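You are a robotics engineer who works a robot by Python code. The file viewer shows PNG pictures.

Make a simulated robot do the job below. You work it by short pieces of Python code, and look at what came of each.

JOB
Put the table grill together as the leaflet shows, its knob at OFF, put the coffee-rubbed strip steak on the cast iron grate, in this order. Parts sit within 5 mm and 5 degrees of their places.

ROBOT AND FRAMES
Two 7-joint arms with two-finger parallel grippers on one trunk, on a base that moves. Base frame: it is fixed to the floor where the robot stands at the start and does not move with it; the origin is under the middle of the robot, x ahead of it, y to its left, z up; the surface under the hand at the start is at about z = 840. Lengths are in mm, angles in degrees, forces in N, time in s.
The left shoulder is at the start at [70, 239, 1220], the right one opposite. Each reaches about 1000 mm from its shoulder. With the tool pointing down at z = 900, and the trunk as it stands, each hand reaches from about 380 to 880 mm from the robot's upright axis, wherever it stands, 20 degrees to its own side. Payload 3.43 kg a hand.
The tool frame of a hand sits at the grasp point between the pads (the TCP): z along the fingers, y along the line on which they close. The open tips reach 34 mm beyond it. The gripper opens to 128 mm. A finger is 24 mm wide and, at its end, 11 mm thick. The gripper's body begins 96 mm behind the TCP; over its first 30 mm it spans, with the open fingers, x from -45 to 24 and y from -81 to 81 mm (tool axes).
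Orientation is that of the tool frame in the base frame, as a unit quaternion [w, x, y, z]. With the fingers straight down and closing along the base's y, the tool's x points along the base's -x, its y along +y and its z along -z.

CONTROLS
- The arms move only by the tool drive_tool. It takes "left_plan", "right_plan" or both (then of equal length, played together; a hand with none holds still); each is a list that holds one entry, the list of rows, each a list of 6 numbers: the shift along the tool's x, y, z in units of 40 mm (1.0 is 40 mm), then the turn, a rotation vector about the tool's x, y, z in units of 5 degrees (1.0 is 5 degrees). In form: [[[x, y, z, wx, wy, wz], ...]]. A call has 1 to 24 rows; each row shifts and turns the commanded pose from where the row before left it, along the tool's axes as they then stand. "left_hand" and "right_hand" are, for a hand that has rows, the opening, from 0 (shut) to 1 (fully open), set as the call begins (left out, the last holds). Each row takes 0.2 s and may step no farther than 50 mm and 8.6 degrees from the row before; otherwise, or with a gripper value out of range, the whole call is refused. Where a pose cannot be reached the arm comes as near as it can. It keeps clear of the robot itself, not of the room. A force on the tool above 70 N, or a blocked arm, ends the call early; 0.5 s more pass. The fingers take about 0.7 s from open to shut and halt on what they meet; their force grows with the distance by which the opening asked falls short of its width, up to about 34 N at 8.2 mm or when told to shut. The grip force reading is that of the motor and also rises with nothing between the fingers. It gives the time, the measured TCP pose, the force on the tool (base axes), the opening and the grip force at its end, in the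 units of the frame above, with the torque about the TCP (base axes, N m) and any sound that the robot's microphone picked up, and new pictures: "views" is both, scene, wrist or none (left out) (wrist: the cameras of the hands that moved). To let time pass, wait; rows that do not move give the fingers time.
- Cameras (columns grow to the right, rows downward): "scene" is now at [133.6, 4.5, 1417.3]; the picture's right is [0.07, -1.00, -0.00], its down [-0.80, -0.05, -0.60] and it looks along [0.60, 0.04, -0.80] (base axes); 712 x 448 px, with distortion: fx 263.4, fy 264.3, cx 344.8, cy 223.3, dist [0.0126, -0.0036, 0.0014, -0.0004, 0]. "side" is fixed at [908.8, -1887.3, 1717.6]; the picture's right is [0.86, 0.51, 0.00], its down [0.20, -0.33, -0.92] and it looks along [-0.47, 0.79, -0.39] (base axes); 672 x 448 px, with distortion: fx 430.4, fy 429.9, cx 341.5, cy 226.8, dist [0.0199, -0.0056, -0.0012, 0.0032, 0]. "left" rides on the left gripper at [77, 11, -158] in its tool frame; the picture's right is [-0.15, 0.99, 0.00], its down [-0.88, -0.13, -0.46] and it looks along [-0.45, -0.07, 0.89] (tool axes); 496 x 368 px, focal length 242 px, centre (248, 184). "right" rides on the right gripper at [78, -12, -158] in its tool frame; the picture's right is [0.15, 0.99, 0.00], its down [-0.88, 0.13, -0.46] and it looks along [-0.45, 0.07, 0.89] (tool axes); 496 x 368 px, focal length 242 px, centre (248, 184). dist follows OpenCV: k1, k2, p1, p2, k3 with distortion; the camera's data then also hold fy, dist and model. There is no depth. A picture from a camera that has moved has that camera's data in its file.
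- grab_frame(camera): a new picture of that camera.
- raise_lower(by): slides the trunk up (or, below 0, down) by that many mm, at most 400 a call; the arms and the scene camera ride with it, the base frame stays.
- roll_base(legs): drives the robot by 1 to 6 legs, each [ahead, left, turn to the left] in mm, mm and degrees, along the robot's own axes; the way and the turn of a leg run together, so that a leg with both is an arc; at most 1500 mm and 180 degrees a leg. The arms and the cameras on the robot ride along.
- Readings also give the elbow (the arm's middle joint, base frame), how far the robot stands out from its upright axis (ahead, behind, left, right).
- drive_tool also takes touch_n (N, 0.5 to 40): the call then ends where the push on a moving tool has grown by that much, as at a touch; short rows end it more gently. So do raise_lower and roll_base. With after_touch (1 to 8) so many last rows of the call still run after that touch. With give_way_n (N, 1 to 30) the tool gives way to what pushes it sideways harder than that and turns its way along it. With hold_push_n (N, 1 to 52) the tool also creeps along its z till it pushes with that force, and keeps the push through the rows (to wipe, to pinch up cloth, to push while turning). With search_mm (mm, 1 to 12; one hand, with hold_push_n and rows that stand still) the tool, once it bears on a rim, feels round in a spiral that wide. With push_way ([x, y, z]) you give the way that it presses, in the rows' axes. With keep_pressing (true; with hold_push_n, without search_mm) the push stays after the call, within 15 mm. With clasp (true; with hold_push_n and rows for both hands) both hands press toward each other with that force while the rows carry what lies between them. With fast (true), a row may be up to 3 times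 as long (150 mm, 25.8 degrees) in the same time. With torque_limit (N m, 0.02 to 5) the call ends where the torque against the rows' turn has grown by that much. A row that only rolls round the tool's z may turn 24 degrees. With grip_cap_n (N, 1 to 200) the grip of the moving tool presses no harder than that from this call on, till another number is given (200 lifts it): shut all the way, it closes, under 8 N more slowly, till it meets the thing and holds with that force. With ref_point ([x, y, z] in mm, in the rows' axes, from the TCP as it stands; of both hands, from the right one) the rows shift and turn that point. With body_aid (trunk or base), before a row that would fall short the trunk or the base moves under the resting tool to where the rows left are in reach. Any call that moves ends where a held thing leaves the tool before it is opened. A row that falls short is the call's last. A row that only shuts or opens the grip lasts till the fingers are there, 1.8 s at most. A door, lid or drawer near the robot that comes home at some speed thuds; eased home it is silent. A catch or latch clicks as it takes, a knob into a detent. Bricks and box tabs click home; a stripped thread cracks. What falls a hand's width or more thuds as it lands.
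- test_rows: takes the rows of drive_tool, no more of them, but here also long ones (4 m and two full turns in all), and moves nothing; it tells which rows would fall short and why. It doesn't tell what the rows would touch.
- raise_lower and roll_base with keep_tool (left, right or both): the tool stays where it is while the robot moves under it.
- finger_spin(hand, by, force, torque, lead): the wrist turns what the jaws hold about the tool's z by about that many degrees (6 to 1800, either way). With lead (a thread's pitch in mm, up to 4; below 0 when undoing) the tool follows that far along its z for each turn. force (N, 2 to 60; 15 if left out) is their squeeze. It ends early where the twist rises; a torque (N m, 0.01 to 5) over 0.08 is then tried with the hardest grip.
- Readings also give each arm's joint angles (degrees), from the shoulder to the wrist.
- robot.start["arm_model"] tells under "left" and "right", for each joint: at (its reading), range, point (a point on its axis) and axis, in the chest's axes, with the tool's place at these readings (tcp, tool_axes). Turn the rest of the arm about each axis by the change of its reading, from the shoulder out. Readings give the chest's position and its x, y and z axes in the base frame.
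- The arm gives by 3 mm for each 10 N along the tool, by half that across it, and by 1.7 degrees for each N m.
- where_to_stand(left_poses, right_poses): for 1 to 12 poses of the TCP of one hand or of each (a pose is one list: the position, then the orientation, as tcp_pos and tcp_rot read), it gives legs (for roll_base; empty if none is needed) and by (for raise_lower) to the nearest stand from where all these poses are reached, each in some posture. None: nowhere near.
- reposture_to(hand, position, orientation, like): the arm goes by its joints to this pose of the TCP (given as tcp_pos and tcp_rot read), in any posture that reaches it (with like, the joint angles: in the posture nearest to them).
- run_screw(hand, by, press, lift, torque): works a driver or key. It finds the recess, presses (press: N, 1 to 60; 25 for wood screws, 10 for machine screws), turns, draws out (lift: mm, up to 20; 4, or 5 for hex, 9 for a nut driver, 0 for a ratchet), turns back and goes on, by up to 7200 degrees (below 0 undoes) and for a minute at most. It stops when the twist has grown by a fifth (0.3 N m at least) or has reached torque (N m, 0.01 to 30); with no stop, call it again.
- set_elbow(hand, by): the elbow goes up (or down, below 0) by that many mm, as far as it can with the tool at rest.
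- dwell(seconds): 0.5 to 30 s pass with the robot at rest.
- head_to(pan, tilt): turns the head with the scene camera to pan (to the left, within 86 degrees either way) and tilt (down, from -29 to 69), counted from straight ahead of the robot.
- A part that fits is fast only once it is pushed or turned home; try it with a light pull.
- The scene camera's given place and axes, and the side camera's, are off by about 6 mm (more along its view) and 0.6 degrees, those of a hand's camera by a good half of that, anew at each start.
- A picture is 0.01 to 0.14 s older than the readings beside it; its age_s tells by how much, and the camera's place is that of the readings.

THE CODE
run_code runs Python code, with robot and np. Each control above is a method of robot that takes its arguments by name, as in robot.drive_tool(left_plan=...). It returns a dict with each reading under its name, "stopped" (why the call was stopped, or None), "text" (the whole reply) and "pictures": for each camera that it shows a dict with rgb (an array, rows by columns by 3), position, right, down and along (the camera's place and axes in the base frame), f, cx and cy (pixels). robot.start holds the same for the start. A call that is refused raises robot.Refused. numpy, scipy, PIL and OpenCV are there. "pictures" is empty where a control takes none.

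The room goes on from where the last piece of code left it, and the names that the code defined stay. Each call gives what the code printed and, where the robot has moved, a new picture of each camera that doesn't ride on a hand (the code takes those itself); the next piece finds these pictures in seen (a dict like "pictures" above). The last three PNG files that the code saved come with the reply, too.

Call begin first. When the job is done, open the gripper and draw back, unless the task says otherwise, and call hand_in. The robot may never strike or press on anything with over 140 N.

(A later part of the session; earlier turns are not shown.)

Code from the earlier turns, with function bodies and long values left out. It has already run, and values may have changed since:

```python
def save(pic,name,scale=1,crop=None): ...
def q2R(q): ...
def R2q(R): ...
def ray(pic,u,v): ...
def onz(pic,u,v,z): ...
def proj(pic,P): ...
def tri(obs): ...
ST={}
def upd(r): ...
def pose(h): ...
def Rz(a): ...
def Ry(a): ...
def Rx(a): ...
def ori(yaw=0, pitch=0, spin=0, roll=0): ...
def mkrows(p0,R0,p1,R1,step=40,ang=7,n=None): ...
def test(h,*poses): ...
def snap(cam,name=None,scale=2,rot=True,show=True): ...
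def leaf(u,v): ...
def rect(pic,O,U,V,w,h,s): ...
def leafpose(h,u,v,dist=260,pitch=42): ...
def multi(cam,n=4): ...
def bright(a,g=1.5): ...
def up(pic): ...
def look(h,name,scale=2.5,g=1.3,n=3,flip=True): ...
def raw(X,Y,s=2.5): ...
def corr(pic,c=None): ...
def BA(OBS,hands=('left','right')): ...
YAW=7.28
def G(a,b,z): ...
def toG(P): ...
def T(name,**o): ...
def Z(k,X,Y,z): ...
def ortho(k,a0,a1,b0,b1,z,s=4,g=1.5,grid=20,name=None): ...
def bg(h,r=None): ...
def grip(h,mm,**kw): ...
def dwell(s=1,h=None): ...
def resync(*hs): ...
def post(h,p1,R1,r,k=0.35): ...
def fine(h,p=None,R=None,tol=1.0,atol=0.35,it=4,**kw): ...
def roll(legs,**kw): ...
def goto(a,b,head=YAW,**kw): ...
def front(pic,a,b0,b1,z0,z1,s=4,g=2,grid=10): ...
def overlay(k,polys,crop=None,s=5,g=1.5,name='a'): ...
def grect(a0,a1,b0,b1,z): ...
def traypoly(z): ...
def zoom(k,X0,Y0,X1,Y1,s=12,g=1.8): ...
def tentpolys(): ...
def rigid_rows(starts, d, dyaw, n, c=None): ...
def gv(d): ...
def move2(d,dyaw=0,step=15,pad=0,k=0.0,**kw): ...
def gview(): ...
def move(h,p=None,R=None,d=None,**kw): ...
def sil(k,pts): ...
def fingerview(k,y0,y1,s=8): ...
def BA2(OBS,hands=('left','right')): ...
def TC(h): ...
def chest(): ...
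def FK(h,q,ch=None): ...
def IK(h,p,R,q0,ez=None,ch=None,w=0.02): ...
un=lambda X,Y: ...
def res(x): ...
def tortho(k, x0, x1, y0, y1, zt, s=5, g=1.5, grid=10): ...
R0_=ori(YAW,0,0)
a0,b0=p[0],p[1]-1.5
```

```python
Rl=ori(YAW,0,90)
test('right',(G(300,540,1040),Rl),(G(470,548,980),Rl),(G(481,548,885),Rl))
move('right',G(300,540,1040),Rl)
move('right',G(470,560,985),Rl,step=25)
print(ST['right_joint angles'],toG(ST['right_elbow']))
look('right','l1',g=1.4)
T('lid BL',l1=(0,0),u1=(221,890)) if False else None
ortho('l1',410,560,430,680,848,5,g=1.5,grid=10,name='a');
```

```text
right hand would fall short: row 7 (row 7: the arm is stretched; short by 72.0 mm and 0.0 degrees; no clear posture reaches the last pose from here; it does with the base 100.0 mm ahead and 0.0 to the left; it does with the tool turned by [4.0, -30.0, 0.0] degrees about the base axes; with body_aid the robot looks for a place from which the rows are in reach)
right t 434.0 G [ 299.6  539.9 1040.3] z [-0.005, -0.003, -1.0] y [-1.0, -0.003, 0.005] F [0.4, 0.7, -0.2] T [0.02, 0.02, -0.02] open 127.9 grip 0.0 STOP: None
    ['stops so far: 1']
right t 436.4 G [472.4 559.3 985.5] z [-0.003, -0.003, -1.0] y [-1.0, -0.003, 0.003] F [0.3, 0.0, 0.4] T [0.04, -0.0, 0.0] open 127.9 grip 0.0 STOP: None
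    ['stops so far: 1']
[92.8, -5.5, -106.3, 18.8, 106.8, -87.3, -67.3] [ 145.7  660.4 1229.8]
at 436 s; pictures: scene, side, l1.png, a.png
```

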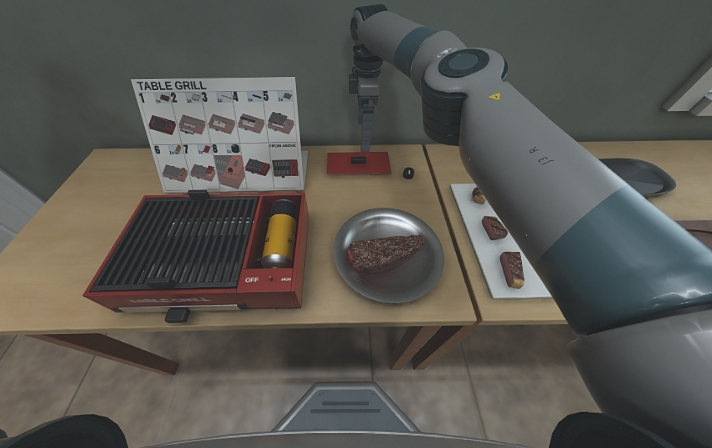

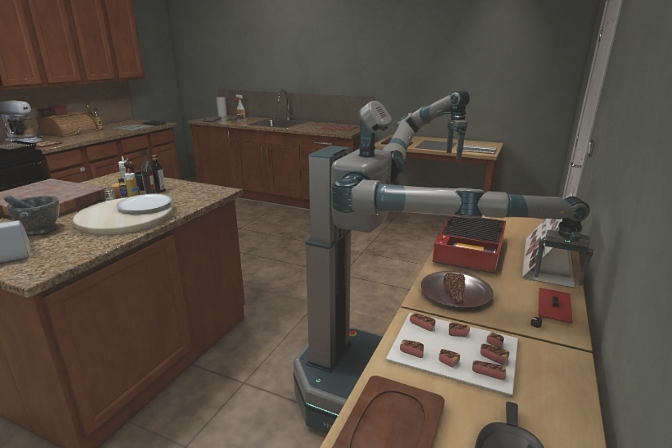

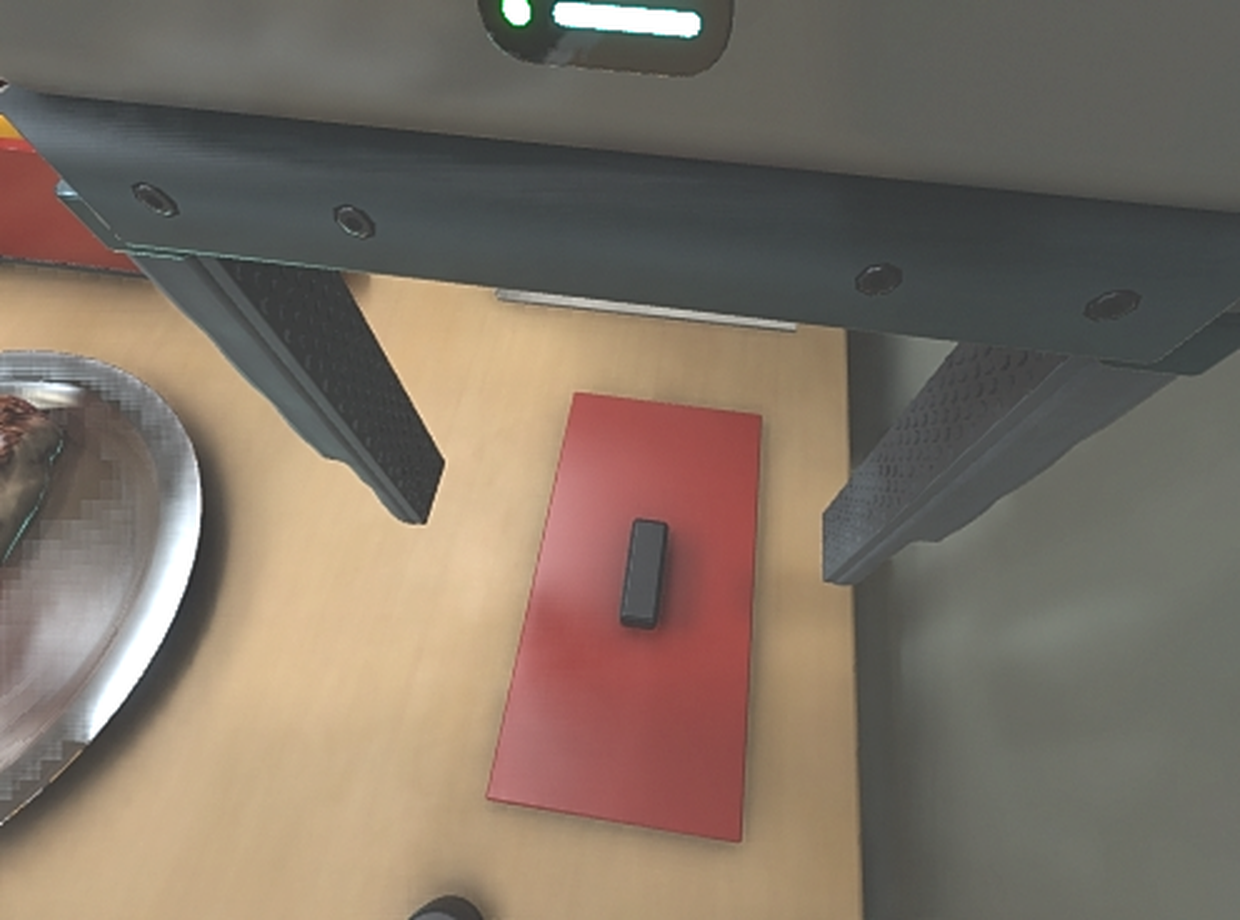

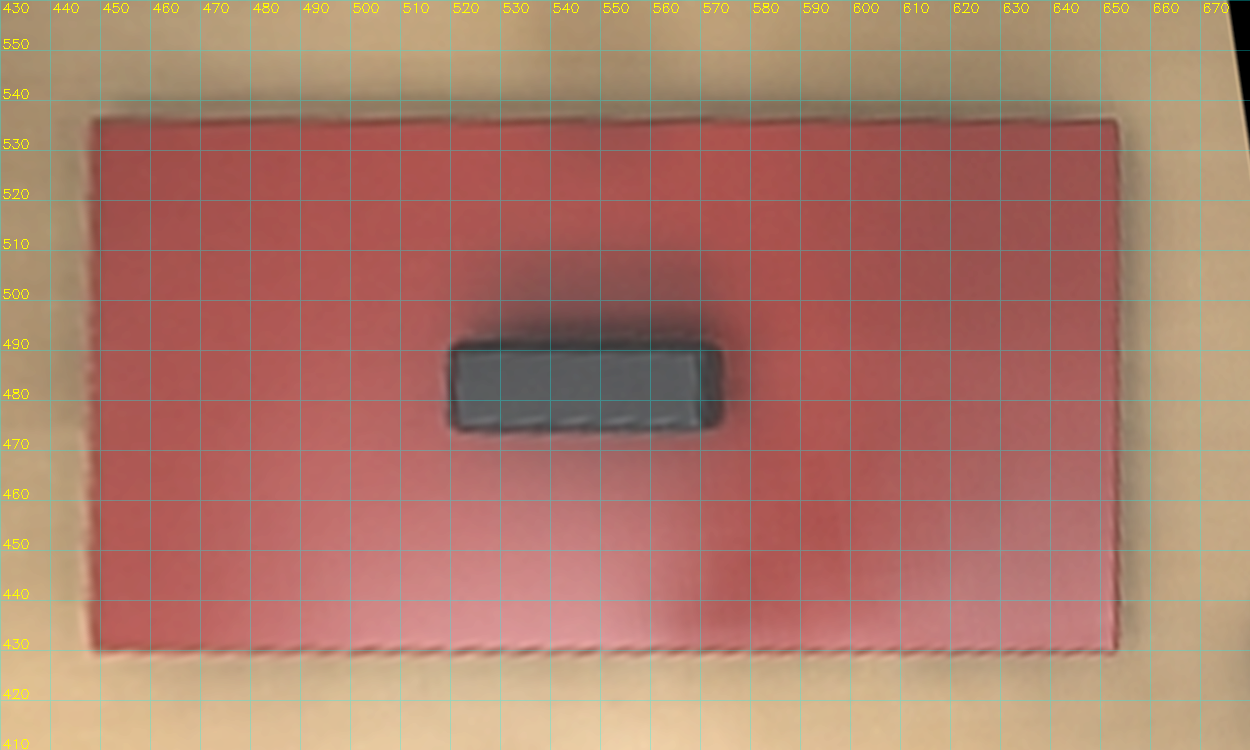

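```python
move('right',G(330,640,1040),Rl)
goto(-320,330)
bg('right');bg('left')
r=test('right',(G(482.8,550.8,960),Rl),(G(482.8,550.8,920),Rl),(G(482.8,550.8,883),Rl))
if 'every' in r['text']:
    move('right',G(482.8,550.8,960),Rl,hand=44/128,step=25)
    move('right',G(482.8,550.8,920),Rl,step=15,pad=1)
    print(ST['right_joint angles'],toG(ST['right_elbow']))
    look('right','l2',g=1.4)
    save(tortho('l2',-125,115,-70,70,pose('right')[0][2]-848,s=4),'a.png')
```

```text
right t 438.4 G [ 328.5  640.3 1041.9] z [0.005, 0.006, -1.0] y [-1.0, -0.004, -0.005] F [-0.1, 0.5, 0.5] T [0.02, -0.02, 0.0] open 127.9 grip 0.1 STOP: None
    ['stops so far: 1']
base [64.4, -213.7, 6.4] G [-319.4  332.9    0. ] None [757.0, 299.0, 736.0, 477.0]
right t 440.3 G [ 355.   483.4 1041. ] z [0.002, 0.006, -1.0] y [-1.0, -0.004, -0.002] F [-0.3, -0.6, 0.0] T [-0.06, -0.04, 0.01] open 127.9 grip 0.0 STOP: None
left t 440.3 G [  -2.2 -187.  1258.2] z [0.002, 0.002, -1.0] y [-0.493, -0.87, -0.003] F [0.2, 0.4, -0.7] T [0.02, 0.03, -0.01] open 127.7 grip 0.0 STOP: None
every row is in reach
right t 442.2 G [482.3 552.2 960.1] z [0.001, 0.002, -1.0] y [-1.0, 0.002, -0.001] F [0.6, -0.2, -0.3] T [0.04, -0.02, -0.04] open 44.2 grip 0.2 STOP: None
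    ['stops so far: 1']
right t 443.4 G [484.8 552.9 921.9] z [0.004, 0.002, -1.0] y [-1.0, -0.001, -0.004] F [0.6, 0.1, -0.3] T [-0.03, -0.02, -0.02] open 44.2 grip 0.1 STOP: None
    ['stops so far: 1']
[92.4, 15.8, -110.1, 44.4, 105.6, -77.9, -64.4] [ 164.6  668.6 1220.9]
at 443 s; pictures: scene, side, l2.png, a.png
```

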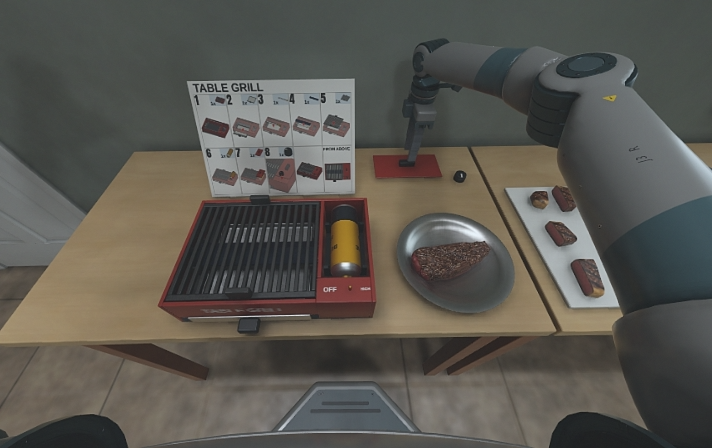

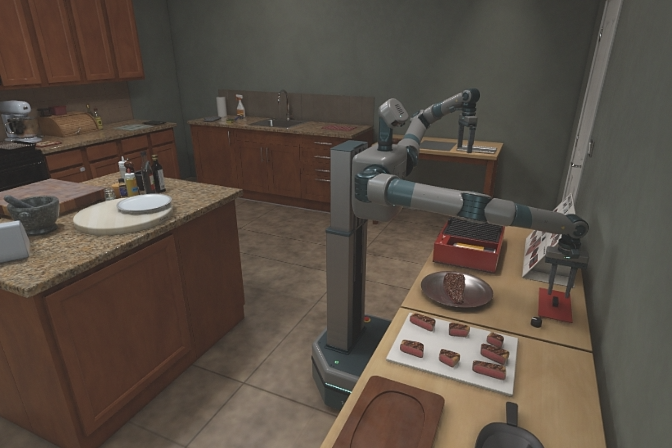

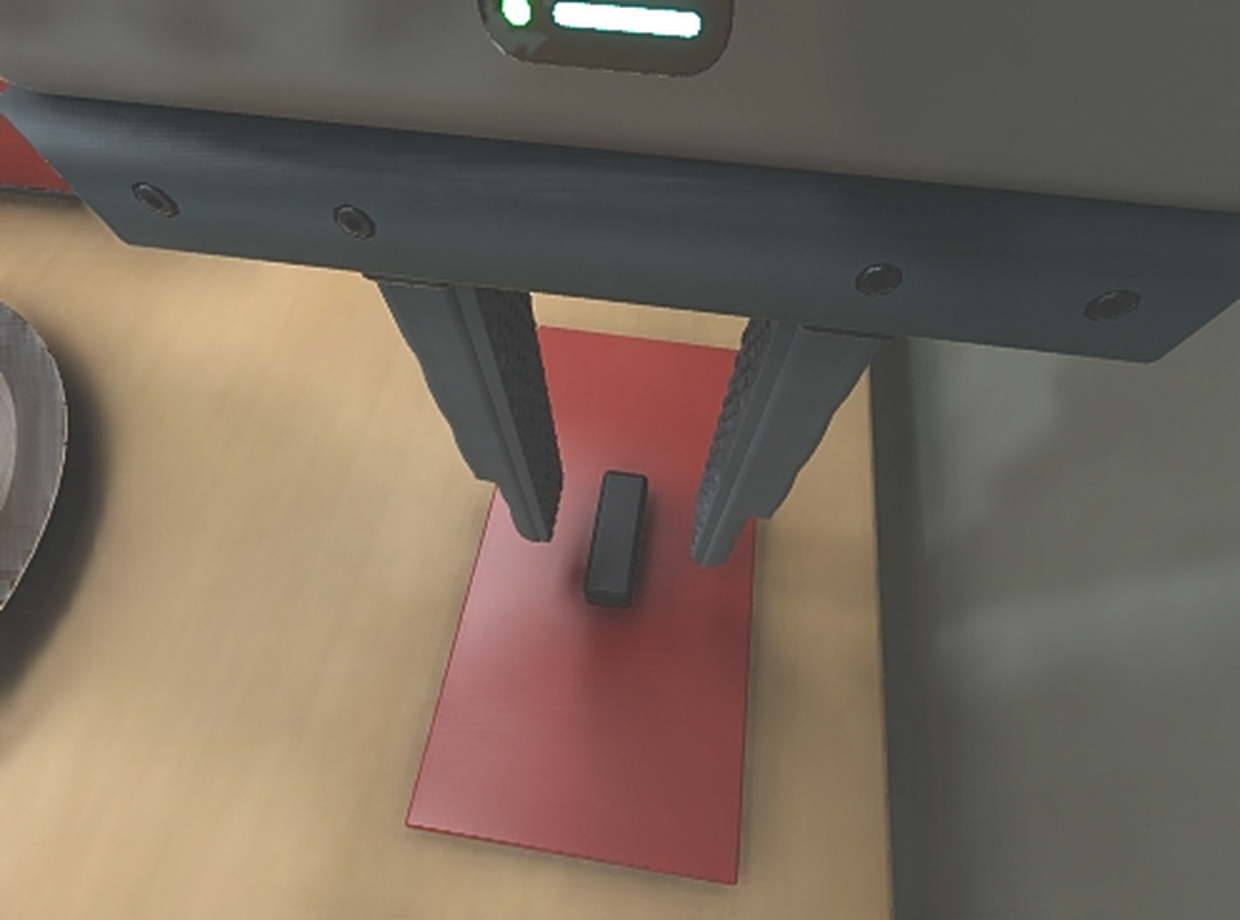

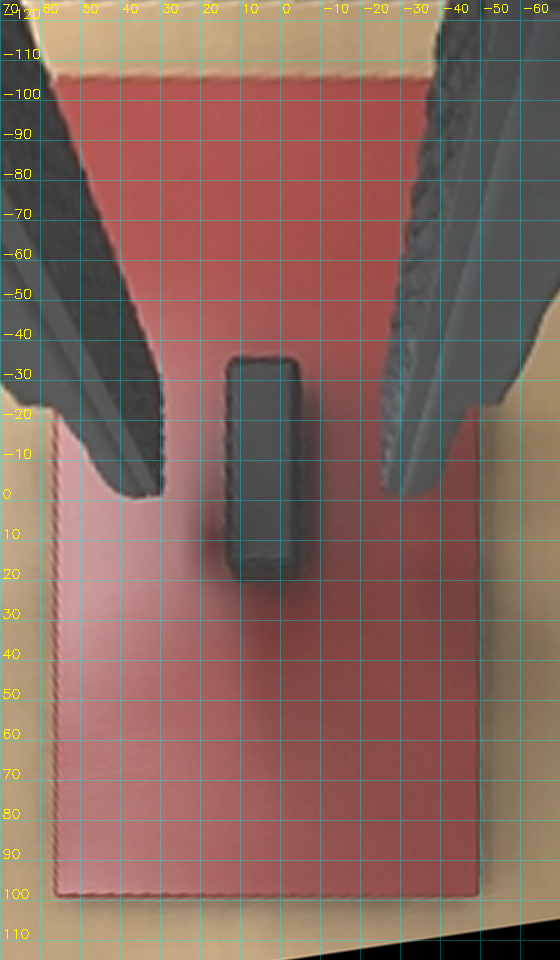

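```python
move('right',d=[-3,-3,-22],step=8,k=0)
r=move('right',d=[0,0,-24],step=2,touch_n=3)
zl=pose('right')[0][2]; print('lid top',zl-34)
move('right',d=[0,0,2.5],k=0,pad=1)
grip('right',0); dwell(.5,'right'); gp=pose('right'); LIDZ=gp[0][2]-(zl-34)
look('right','l3',g=1.4)
move('right',d=[0,0,40],step=8)
dwell(.5,'right')
look('right','l4',g=1.4)
print(LIDZ)
save(tortho('l4',-125,115,-70,70,LIDZ,s=4),'a.png')
```

```text
right t 444.6 G [480.1 549.  899.5] z [0.005, 0.003, -1.0] y [-1.0, -0.001, -0.005] F [-0.2, 0.1, 0.2] T [0.01, 0.0, 0.01] open 44.2 grip 0.0 STOP: None
    ['stops so far: 1']
right t 447.1 G [481.  549.  882.6] z [0.001, 0.002, -1.0] y [-1.0, -0.001, -0.001] F [0.0, -0.1, 0.9] T [0.02, -0.04, 0.02] open 44.5 grip 0.1 STOP: stopped in row 10 (right hand): the force on the tool changed by as much as was asked; the commanded pose now lies on the row's line, as far along as the tool got
    ['stops so far: 1', "stopped in row 10 (right hand): the force on the tool changed by as much as was asked; the commanded pose now lies on the row's line, as far along as the tool got"]
lid top 848.6
right t 447.7 G [482.2 547.9 884.9] z [0.005, 0.003, -1.0] y [-1.0, 0.002, -0.005] F [0.0, 0.5, -0.3] T [-0.02, 0.01, 0.0] open 44.8 grip 0.1 STOP: None
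    ['stops so far: 1']
right t 448.5 G [481.6 548.  885. ] z [0.003, 0.003, -1.0] y [-1.0, 0.002, -0.003] F [-0.7, 1.1, 0.5] T [0.07, 0.07, 0.03] open 17.5 grip 34.2 STOP: None
    ['stops so far: 1']
right t 449.0 G [481.1 548.5 884.8] z [0.003, 0.003, -1.0] y [-1.0, 0.002, -0.003] F [-0.5, -1.3, 1.0] T [-0.11, 0.02, 0.05] open 17.5 grip 33.3 STOP: None
    ['stops so far: 1']
right t 450.5 G [481.6 548.6 925.3] z [0.003, 0.003, -1.0] y [-1.0, 0.002, -0.003] F [0.2, 0.1, -0.8] T [0.01, -0.01, 0.0] open 17.5 grip 33.9 STOP: None
    ['stops so far: 1']
right t 451.0 G [481.7 548.7 925.5] z [0.003, 0.003, -1.0] y [-1.0, 0.002, -0.003] F [0.4, 0.6, -1.2] T [-0.01, 0.01, 0.0] open 17.5 grip 34.6 STOP: None
    ['stops so far: 1']
36.19999999999993
at 451 s; pictures: scene, side, l3.png, l4.png, a.png
```

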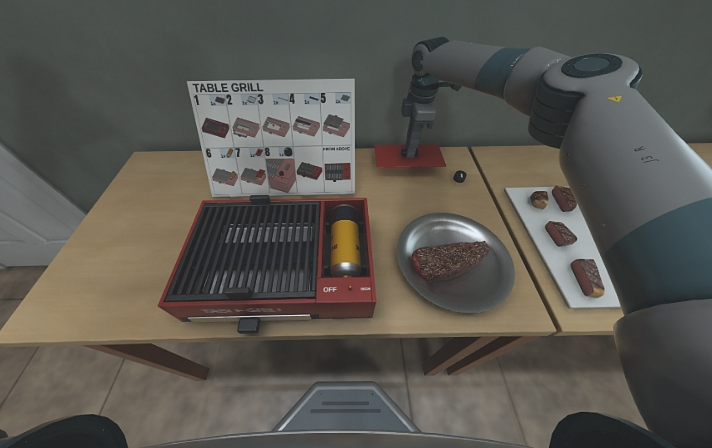

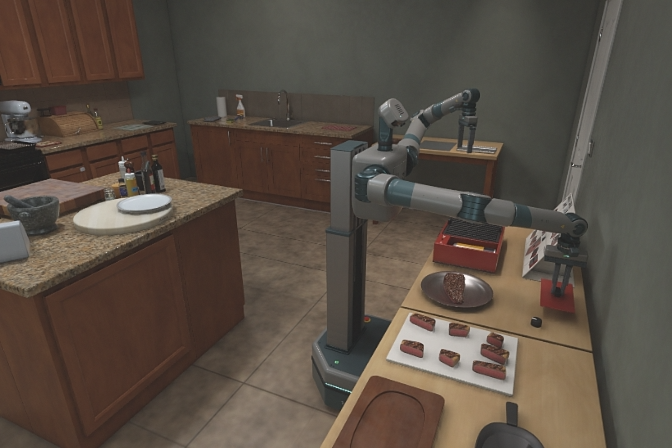

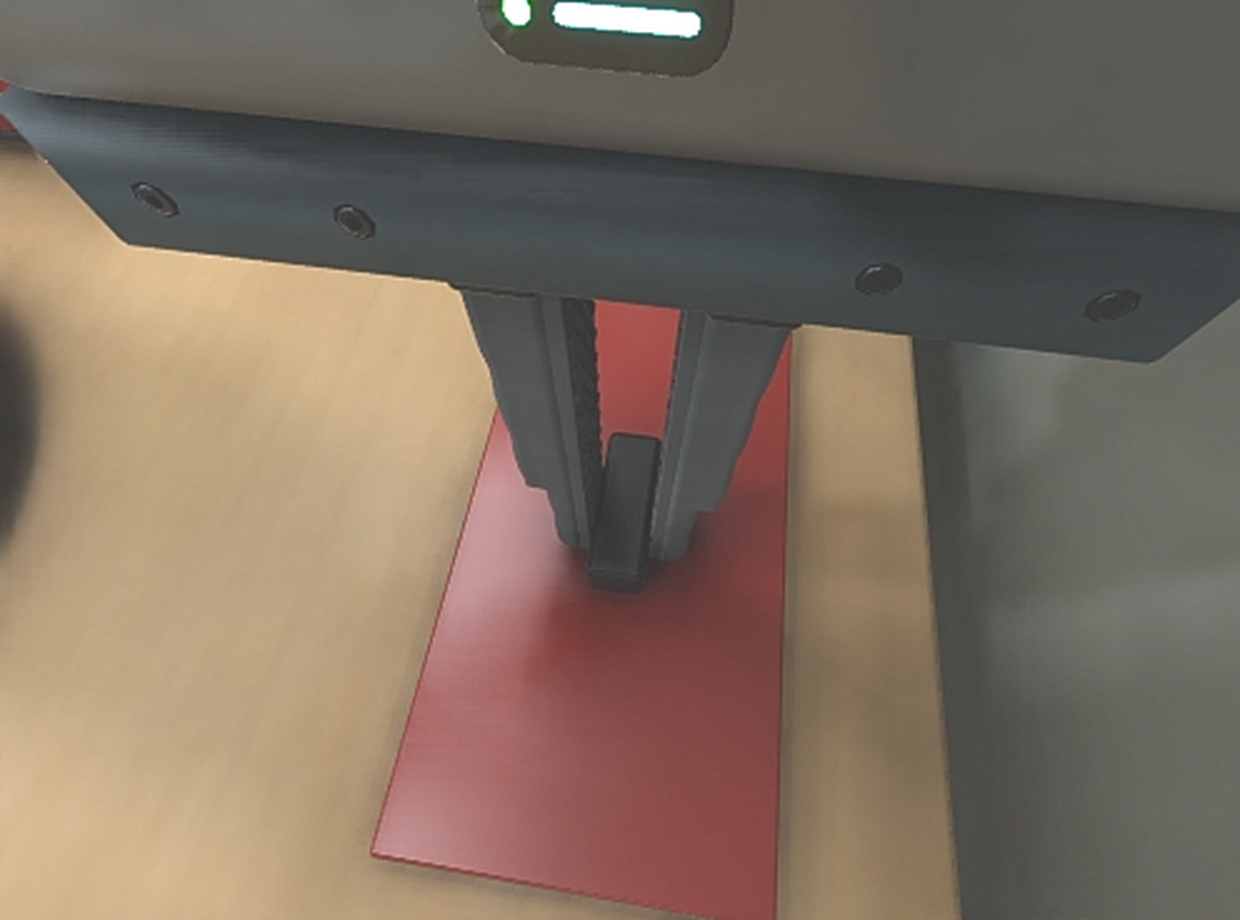

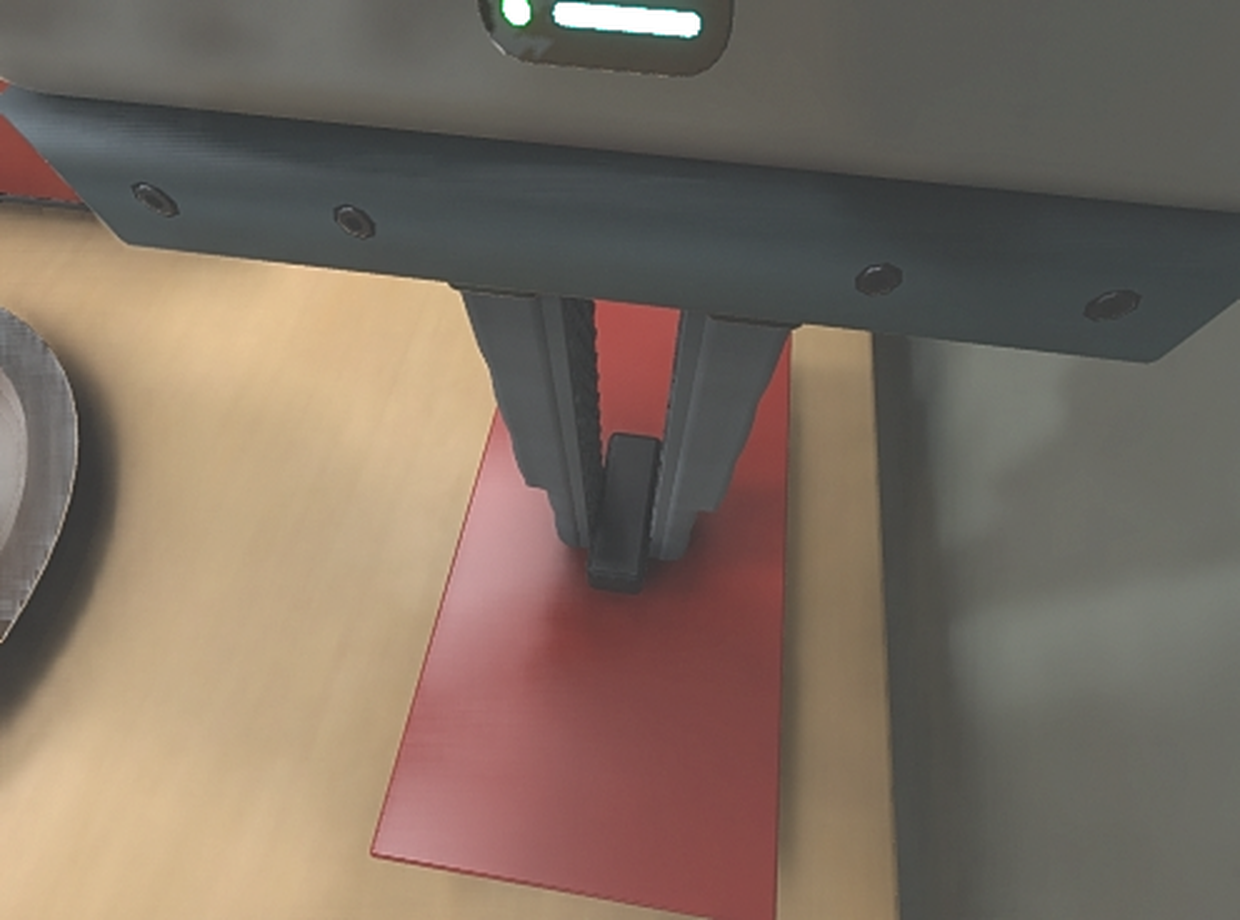

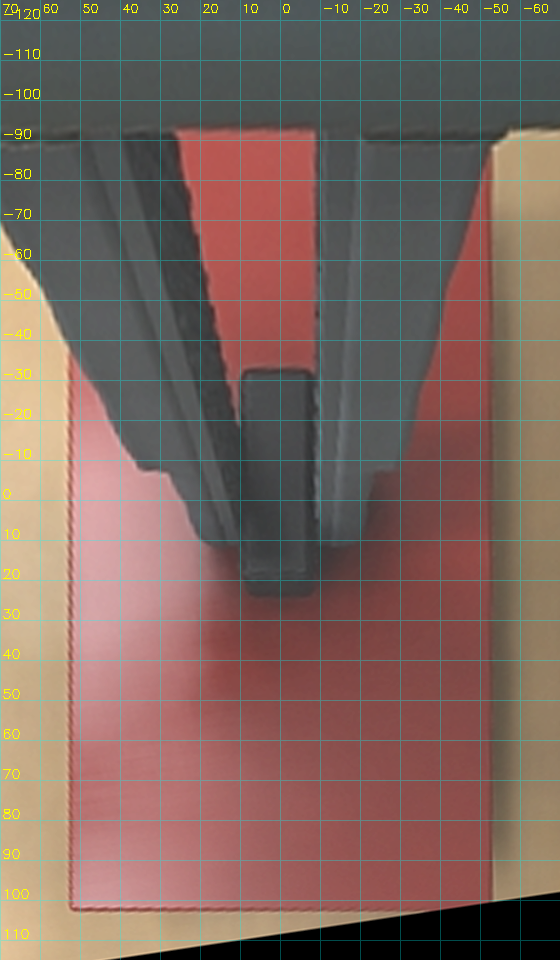

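```python
print(toG(pose('right')[0]), ST['right_joints'] if 'right_joints' in ST else ST.keys())
print(toG(ST['right_elbow']))
print(list(seen.keys()))
```

```text
[481.7 548.7 925.5] dict_keys(['stopped', 'time', 'left_tcp_pos', 'left_tcp_rot', 'left_wrist_force', 'left_wrist_torque', 'left_opening', 'left_grip_force', 'left_joint angles', 'left_elbow', 'right_tcp_pos', 'right_tcp_rot', 'right_wrist_force', 'right_wrist_torque', 'right_opening', 'right_grip_force', 'right_joint angles', 'right_elbow', 'trunk travel left (down, up)', 'robot x, y, heading', 'stands out', 'chest position', 'chest axes', 'head pan, tilt', 'arm_model', "left joints allow a turn about the tool's z of", 'left hand out of reach, approached as far as the arm can', "right joints allow a turn about the tool's z of", 'left_mean force', 'right_mean force', 'stopped in row 10 (left hand)', 'right hand out of reach, approached as far as the arm can', 'stopped in row 4 (left hand)', 'stopped in row 3 (left hand)', 'stopped in row 9 (left hand)', 'stopped in row 9 (right hand)', 'stopped in row 11 (right hand)', 'stopped in row 5 (right hand)', 'stopped in row 8 (left hand)', 'stopped in row 15 (left hand)', 'stopped in row 12 (right hand)', 'the right forearm leant on something, up to 37 N', 'stops so far', 'stopped in row 4 (right hand)', 'stopped in row 16 (right hand)', 'stopped in row 10 (right hand)'])
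[ 165.2  669.9 1218. ]
['scene', 'side']
at 451 s; pictures: none, as the robot has not moved
```

```python
Rl=ori(YAW,0,90)
r=move('right',G(470,560,1030),Rl)
print(ST['right_joint angles'])
test('right',(G(330,540,1040),Rl),(G(200,500,1040),ori(YAW,0,45)),(G(152,420,1040),ori(YAW,0,0)),(G(152,344,1040),ori(YAW,0,0)),(G(152,344,975),ori(YAW,0,0)))
```

```text
right t 452.1 G [ 471.   560.2 1030. ] z [0.0, -0.006, -1.0] y [-1.0, 0.002, -0.0] F [0.5, 0.5, -1.2] T [0.02, 0.01, -0.01] open 17.5 grip 34.5 STOP: None
    ['stops so far: 1']
[100.8, 19.5, -107.2, 50.6, 106.8, -85.8, -61.8]
every row is in reach
at 452 s; pictures: scene, side
```

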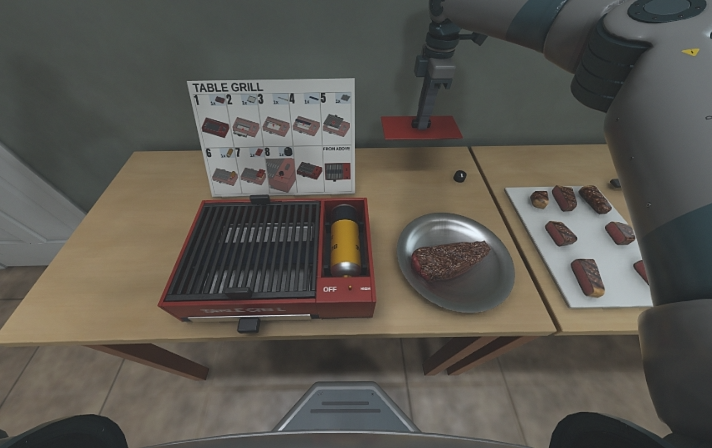

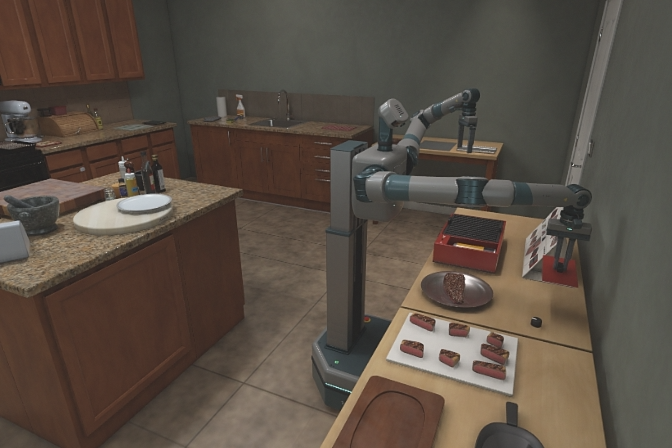

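```python
r=move('right',G(230,560,1050),Rl); print(ST['right_joint angles'],toG(ST['right_elbow']))
R0l=ori(YAW,0,0)
if not r['stopped']:
    r=move('right',G(150,480,1050),R0l); print(ST['right_joint angles'],toG(ST['right_elbow']))
if not r['stopped']:
    r=fine('right',G(150,345,1030),R0l); print(ST['right_joint angles'],toG(ST['right_elbow']))
look('right','l1')
zt=pose('right')[0][2]-936.5
save(tortho('l1',-130,130,-90,90,LIDZ,4),'a.png')
save(tortho('l1',-130,130,-90,90,zt,4),'b.png')
```

```text
right t 454.1 G [ 228.6  561.8 1050.3] z [0.0, -0.006, -1.0] y [-1.0, 0.002, -0.0] F [-0.3, -0.0, -1.2] T [-0.02, -0.0, -0.05] open 17.5 grip 33.7 STOP: None
    ['stops so far: 1']
[112.5, 43.6, -109.0, 112.9, 103.7, -80.6, -25.4] [  53.5  853.  1332.3]
right t 457.3 G [ 150.3  479.5 1051.3] z [-0.002, 0.004, -1.0] y [-0.001, -1.0, -0.004] F [-1.0, 0.1, -1.2] T [0.01, -0.02, 0.01] open 17.5 grip 34.0 STOP: None
    ['stops so far: 1']
[120.4, 34.1, -114.7, 125.4, 107.3, -70.9, 82.0] [  69.7  796.  1388.8]
right t 459.9 G [ 149.6  344.1 1029.4] z [-0.002, 0.002, -1.0] y [-0.001, -1.0, -0.002] F [0.1, 0.0, -1.5] T [0.0, -0.02, -0.04] open 17.5 grip 33.6 STOP: None
    ['stops so far: 1']
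[116.7, 14.9, -111.7, 117.0, 108.0, -66.6, 92.5] [ 127.   659.1 1392.5]
at 460 s; pictures: scene, side, l1.png, a.png, b.png
```

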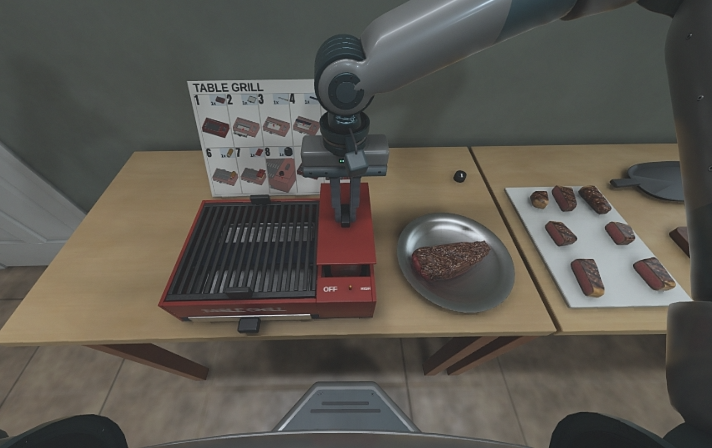

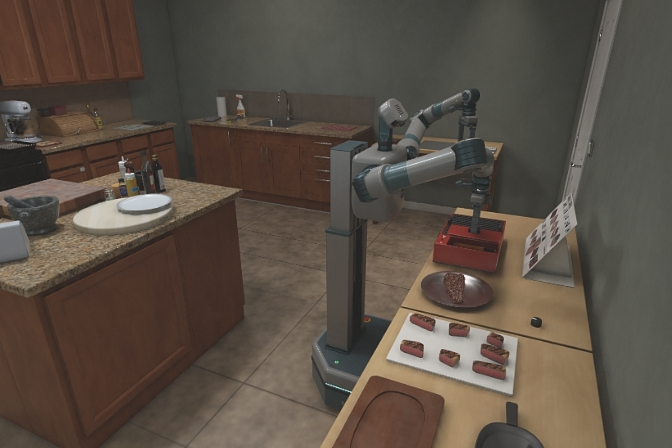

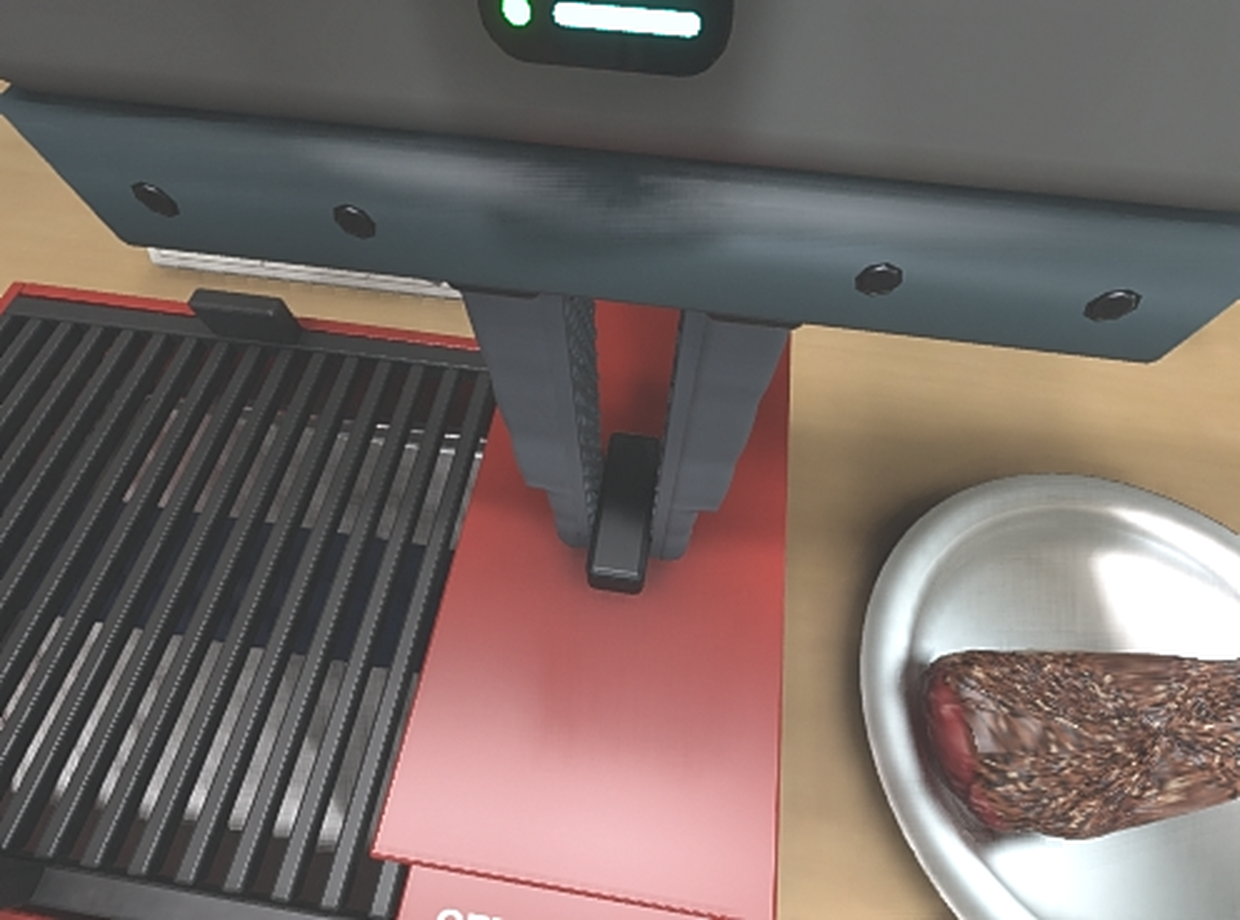

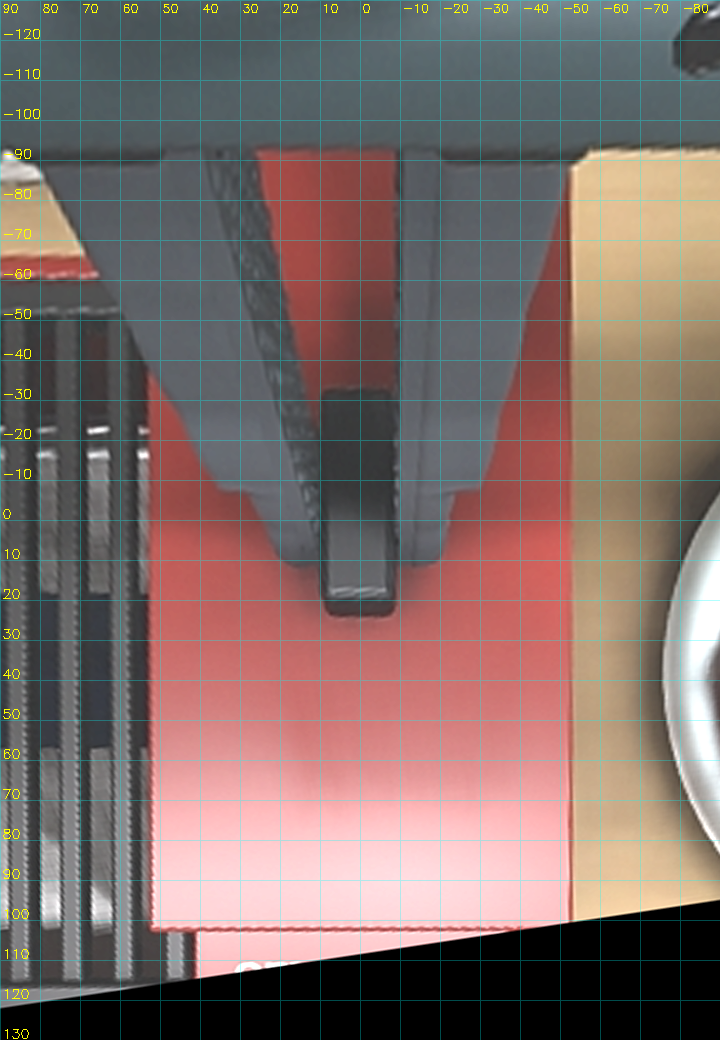

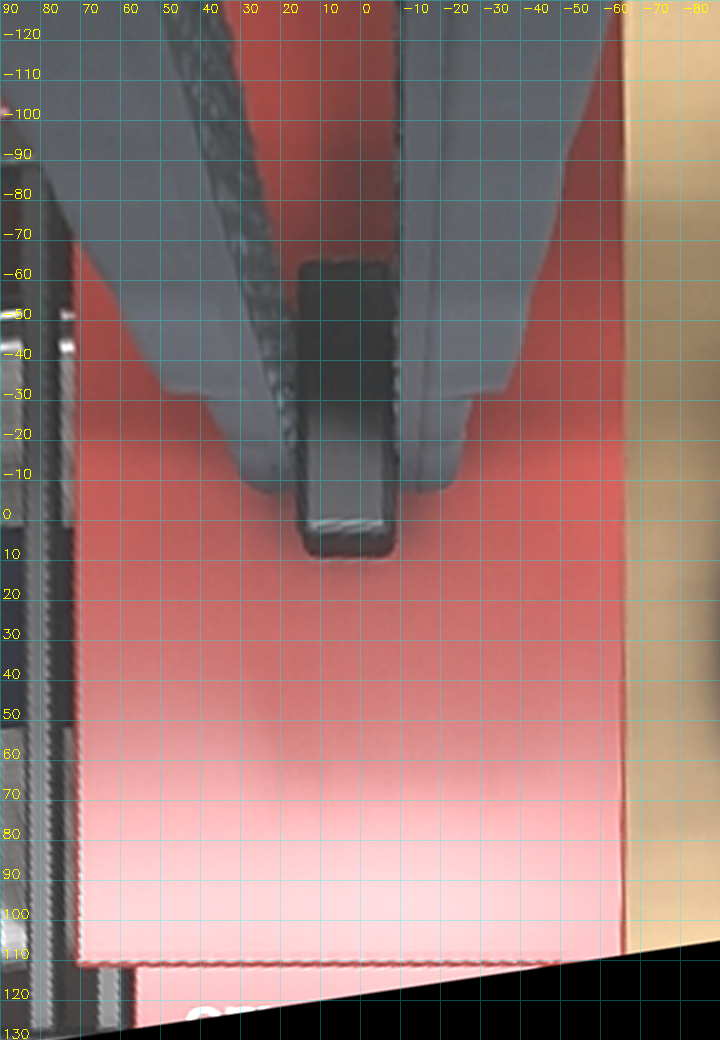

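```python
r=move('right',G(152,344.3,992),R0l,step=15,touch_n=4)
r=fine('right',G(152,344.3,987),R0l,tol=0.8)
look('right','l2')
zt=pose('right')[0][2]-936.5
save(tortho('l2',40,130,-75,75,LIDZ,7),'a.png')
save(tortho('l2',40,130,-75,75,zt,7),'b.png')
```

```text
right t 461.9 G [152.8 343.3 992.2] z [0.006, -0.008, -1.0] y [-0.001, -1.0, 0.008] F [-0.7, 0.7, -2.1] T [0.01, 0.0, -0.04] open 17.5 grip 34.5 STOP: None
    ['stops so far: 1']
right t 464.4 G [150.2 343.8 987.6] z [0.002, -0.004, -1.0] y [0.001, -1.0, 0.004] F [0.2, 0.5, -0.7] T [0.02, 0.01, -0.05] open 17.5 grip 33.5 STOP: None
    ['stops so far: 1']
at 464 s; pictures: scene, side, l2.png, a.png, b.png
```

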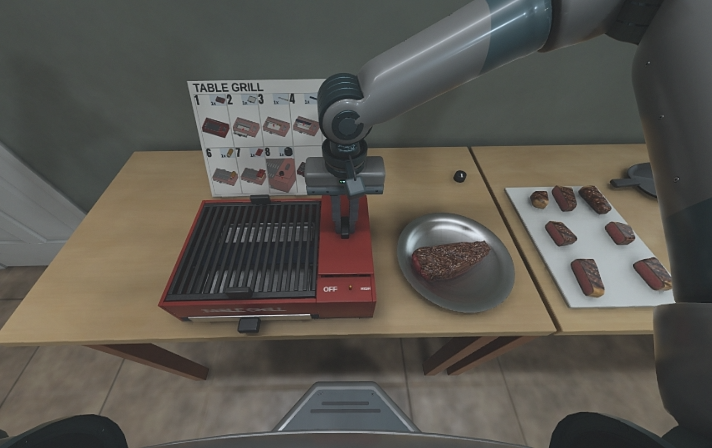

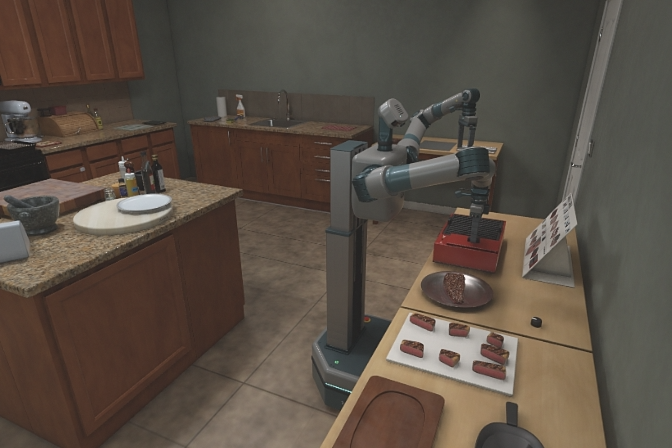

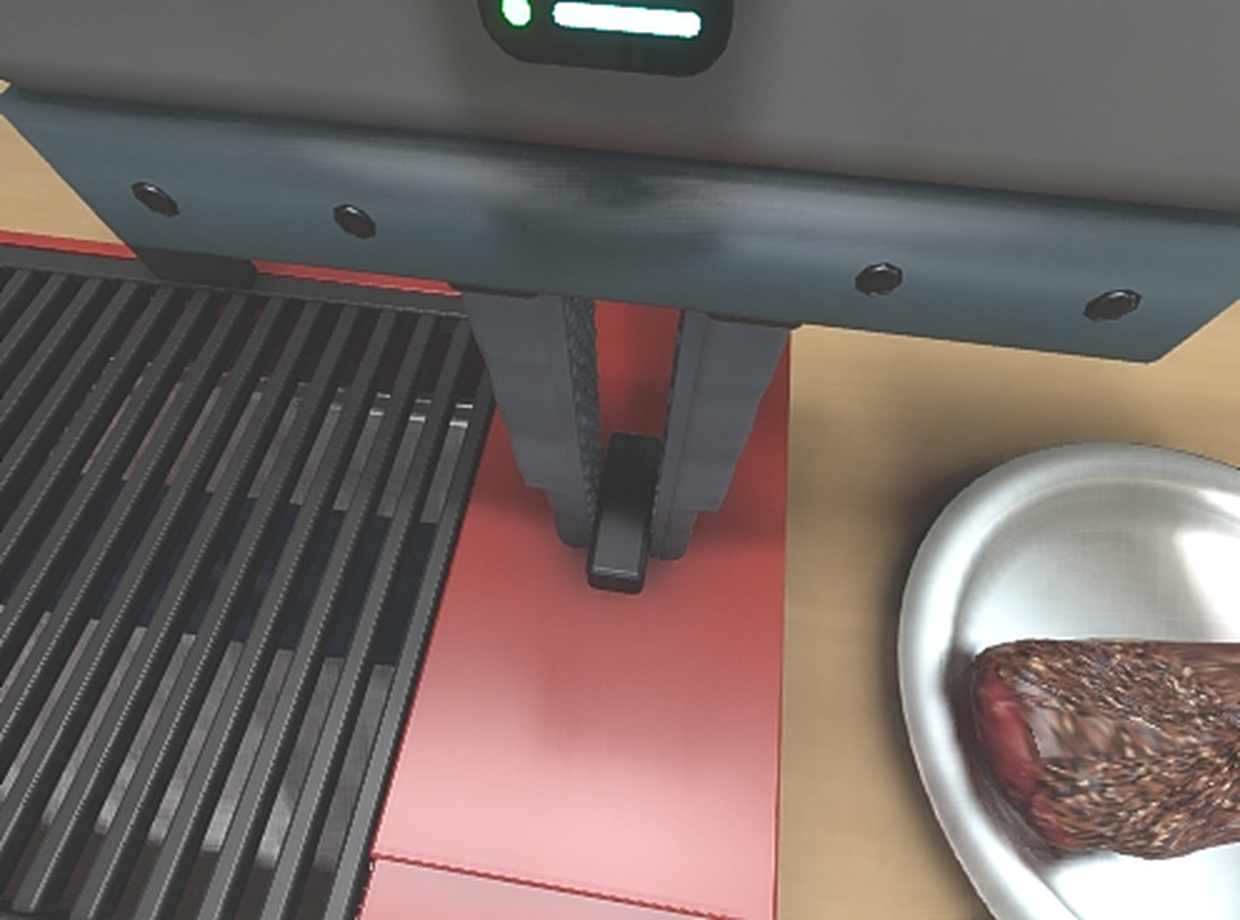

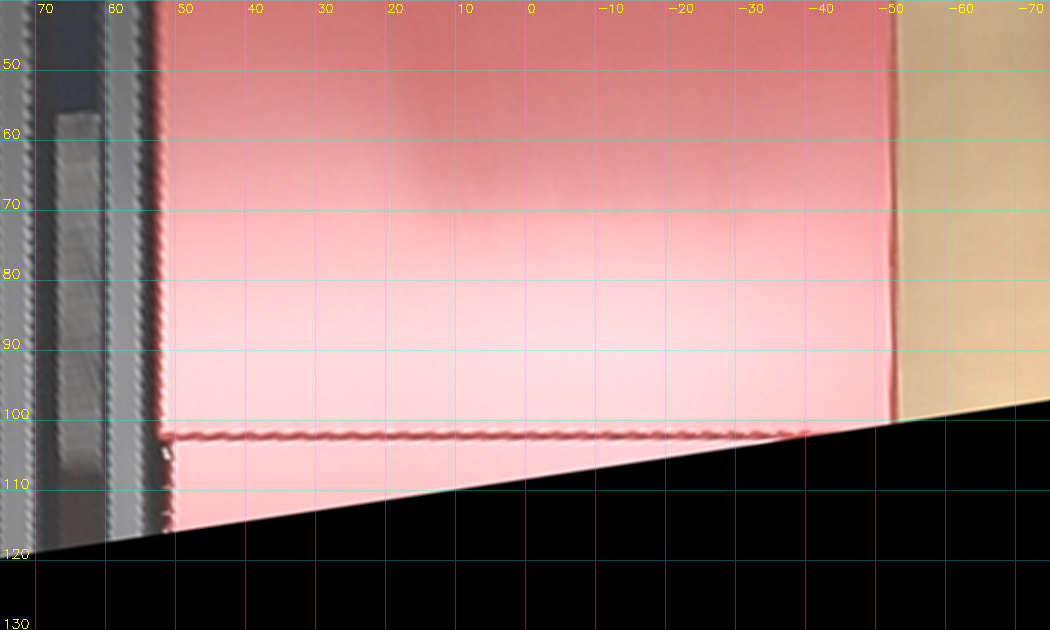

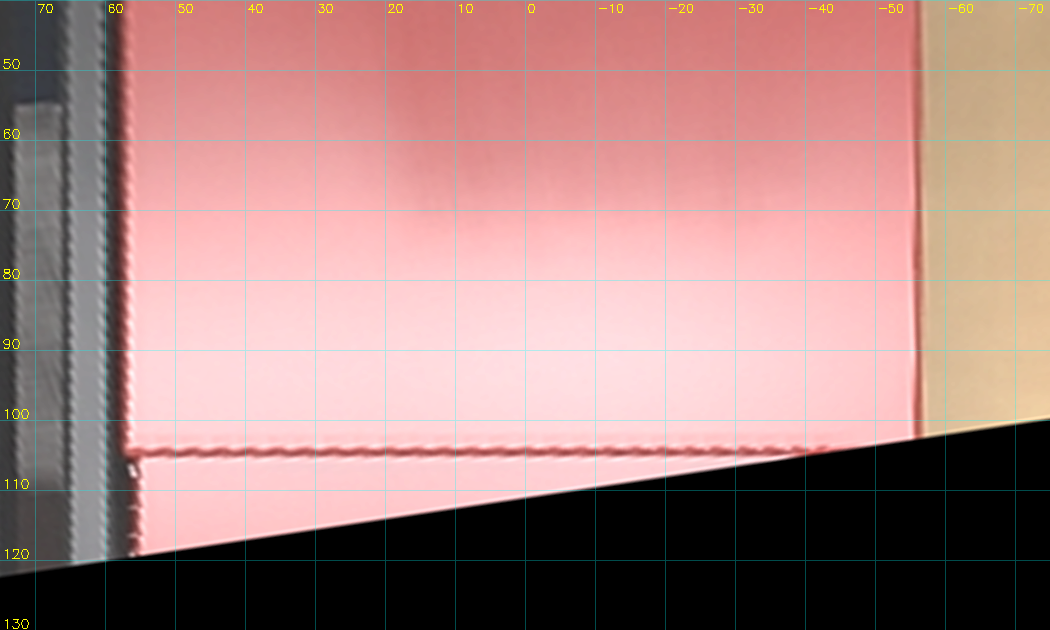

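```python
r=move('right',G(152,344.2,968),R0l,step=3,touch_n=3)
dwell(0.6,'right')
look('right','l3')
save(tortho('l3',40,130,-75,75,LIDZ,7),'a.png')
```

```text
right t 465.9 G [151.4 343.6 980.5] z [0.0, 0.0, -1.0] y [-0.001, -1.0, 0.0] F [-0.8, 0.2, 0.1] T [-0.05, 0.07, 0.02] open 17.5 grip 34.3 STOP: stopped in row 5 (right hand): the force on the tool changed by as much as was asked; the commanded pose now lies on the row's line, as far along as the tool got
    ['stops so far: 1', "stopped in row 5 (right hand): the force on the tool changed by as much as was asked; the commanded pose now lies on the row's line, as far along as the tool got"]
right t 466.5 G [151.4 343.7 980.5] z [0.0, 0.0, -1.0] y [-0.001, -1.0, 0.0] F [0.7, -0.4, -0.7] T [-0.0, 0.03, 0.01] open 17.5 grip 34.4 STOP: None
    ['stops so far: 1']
at 467 s; pictures: scene, side, l3.png, a.png
```

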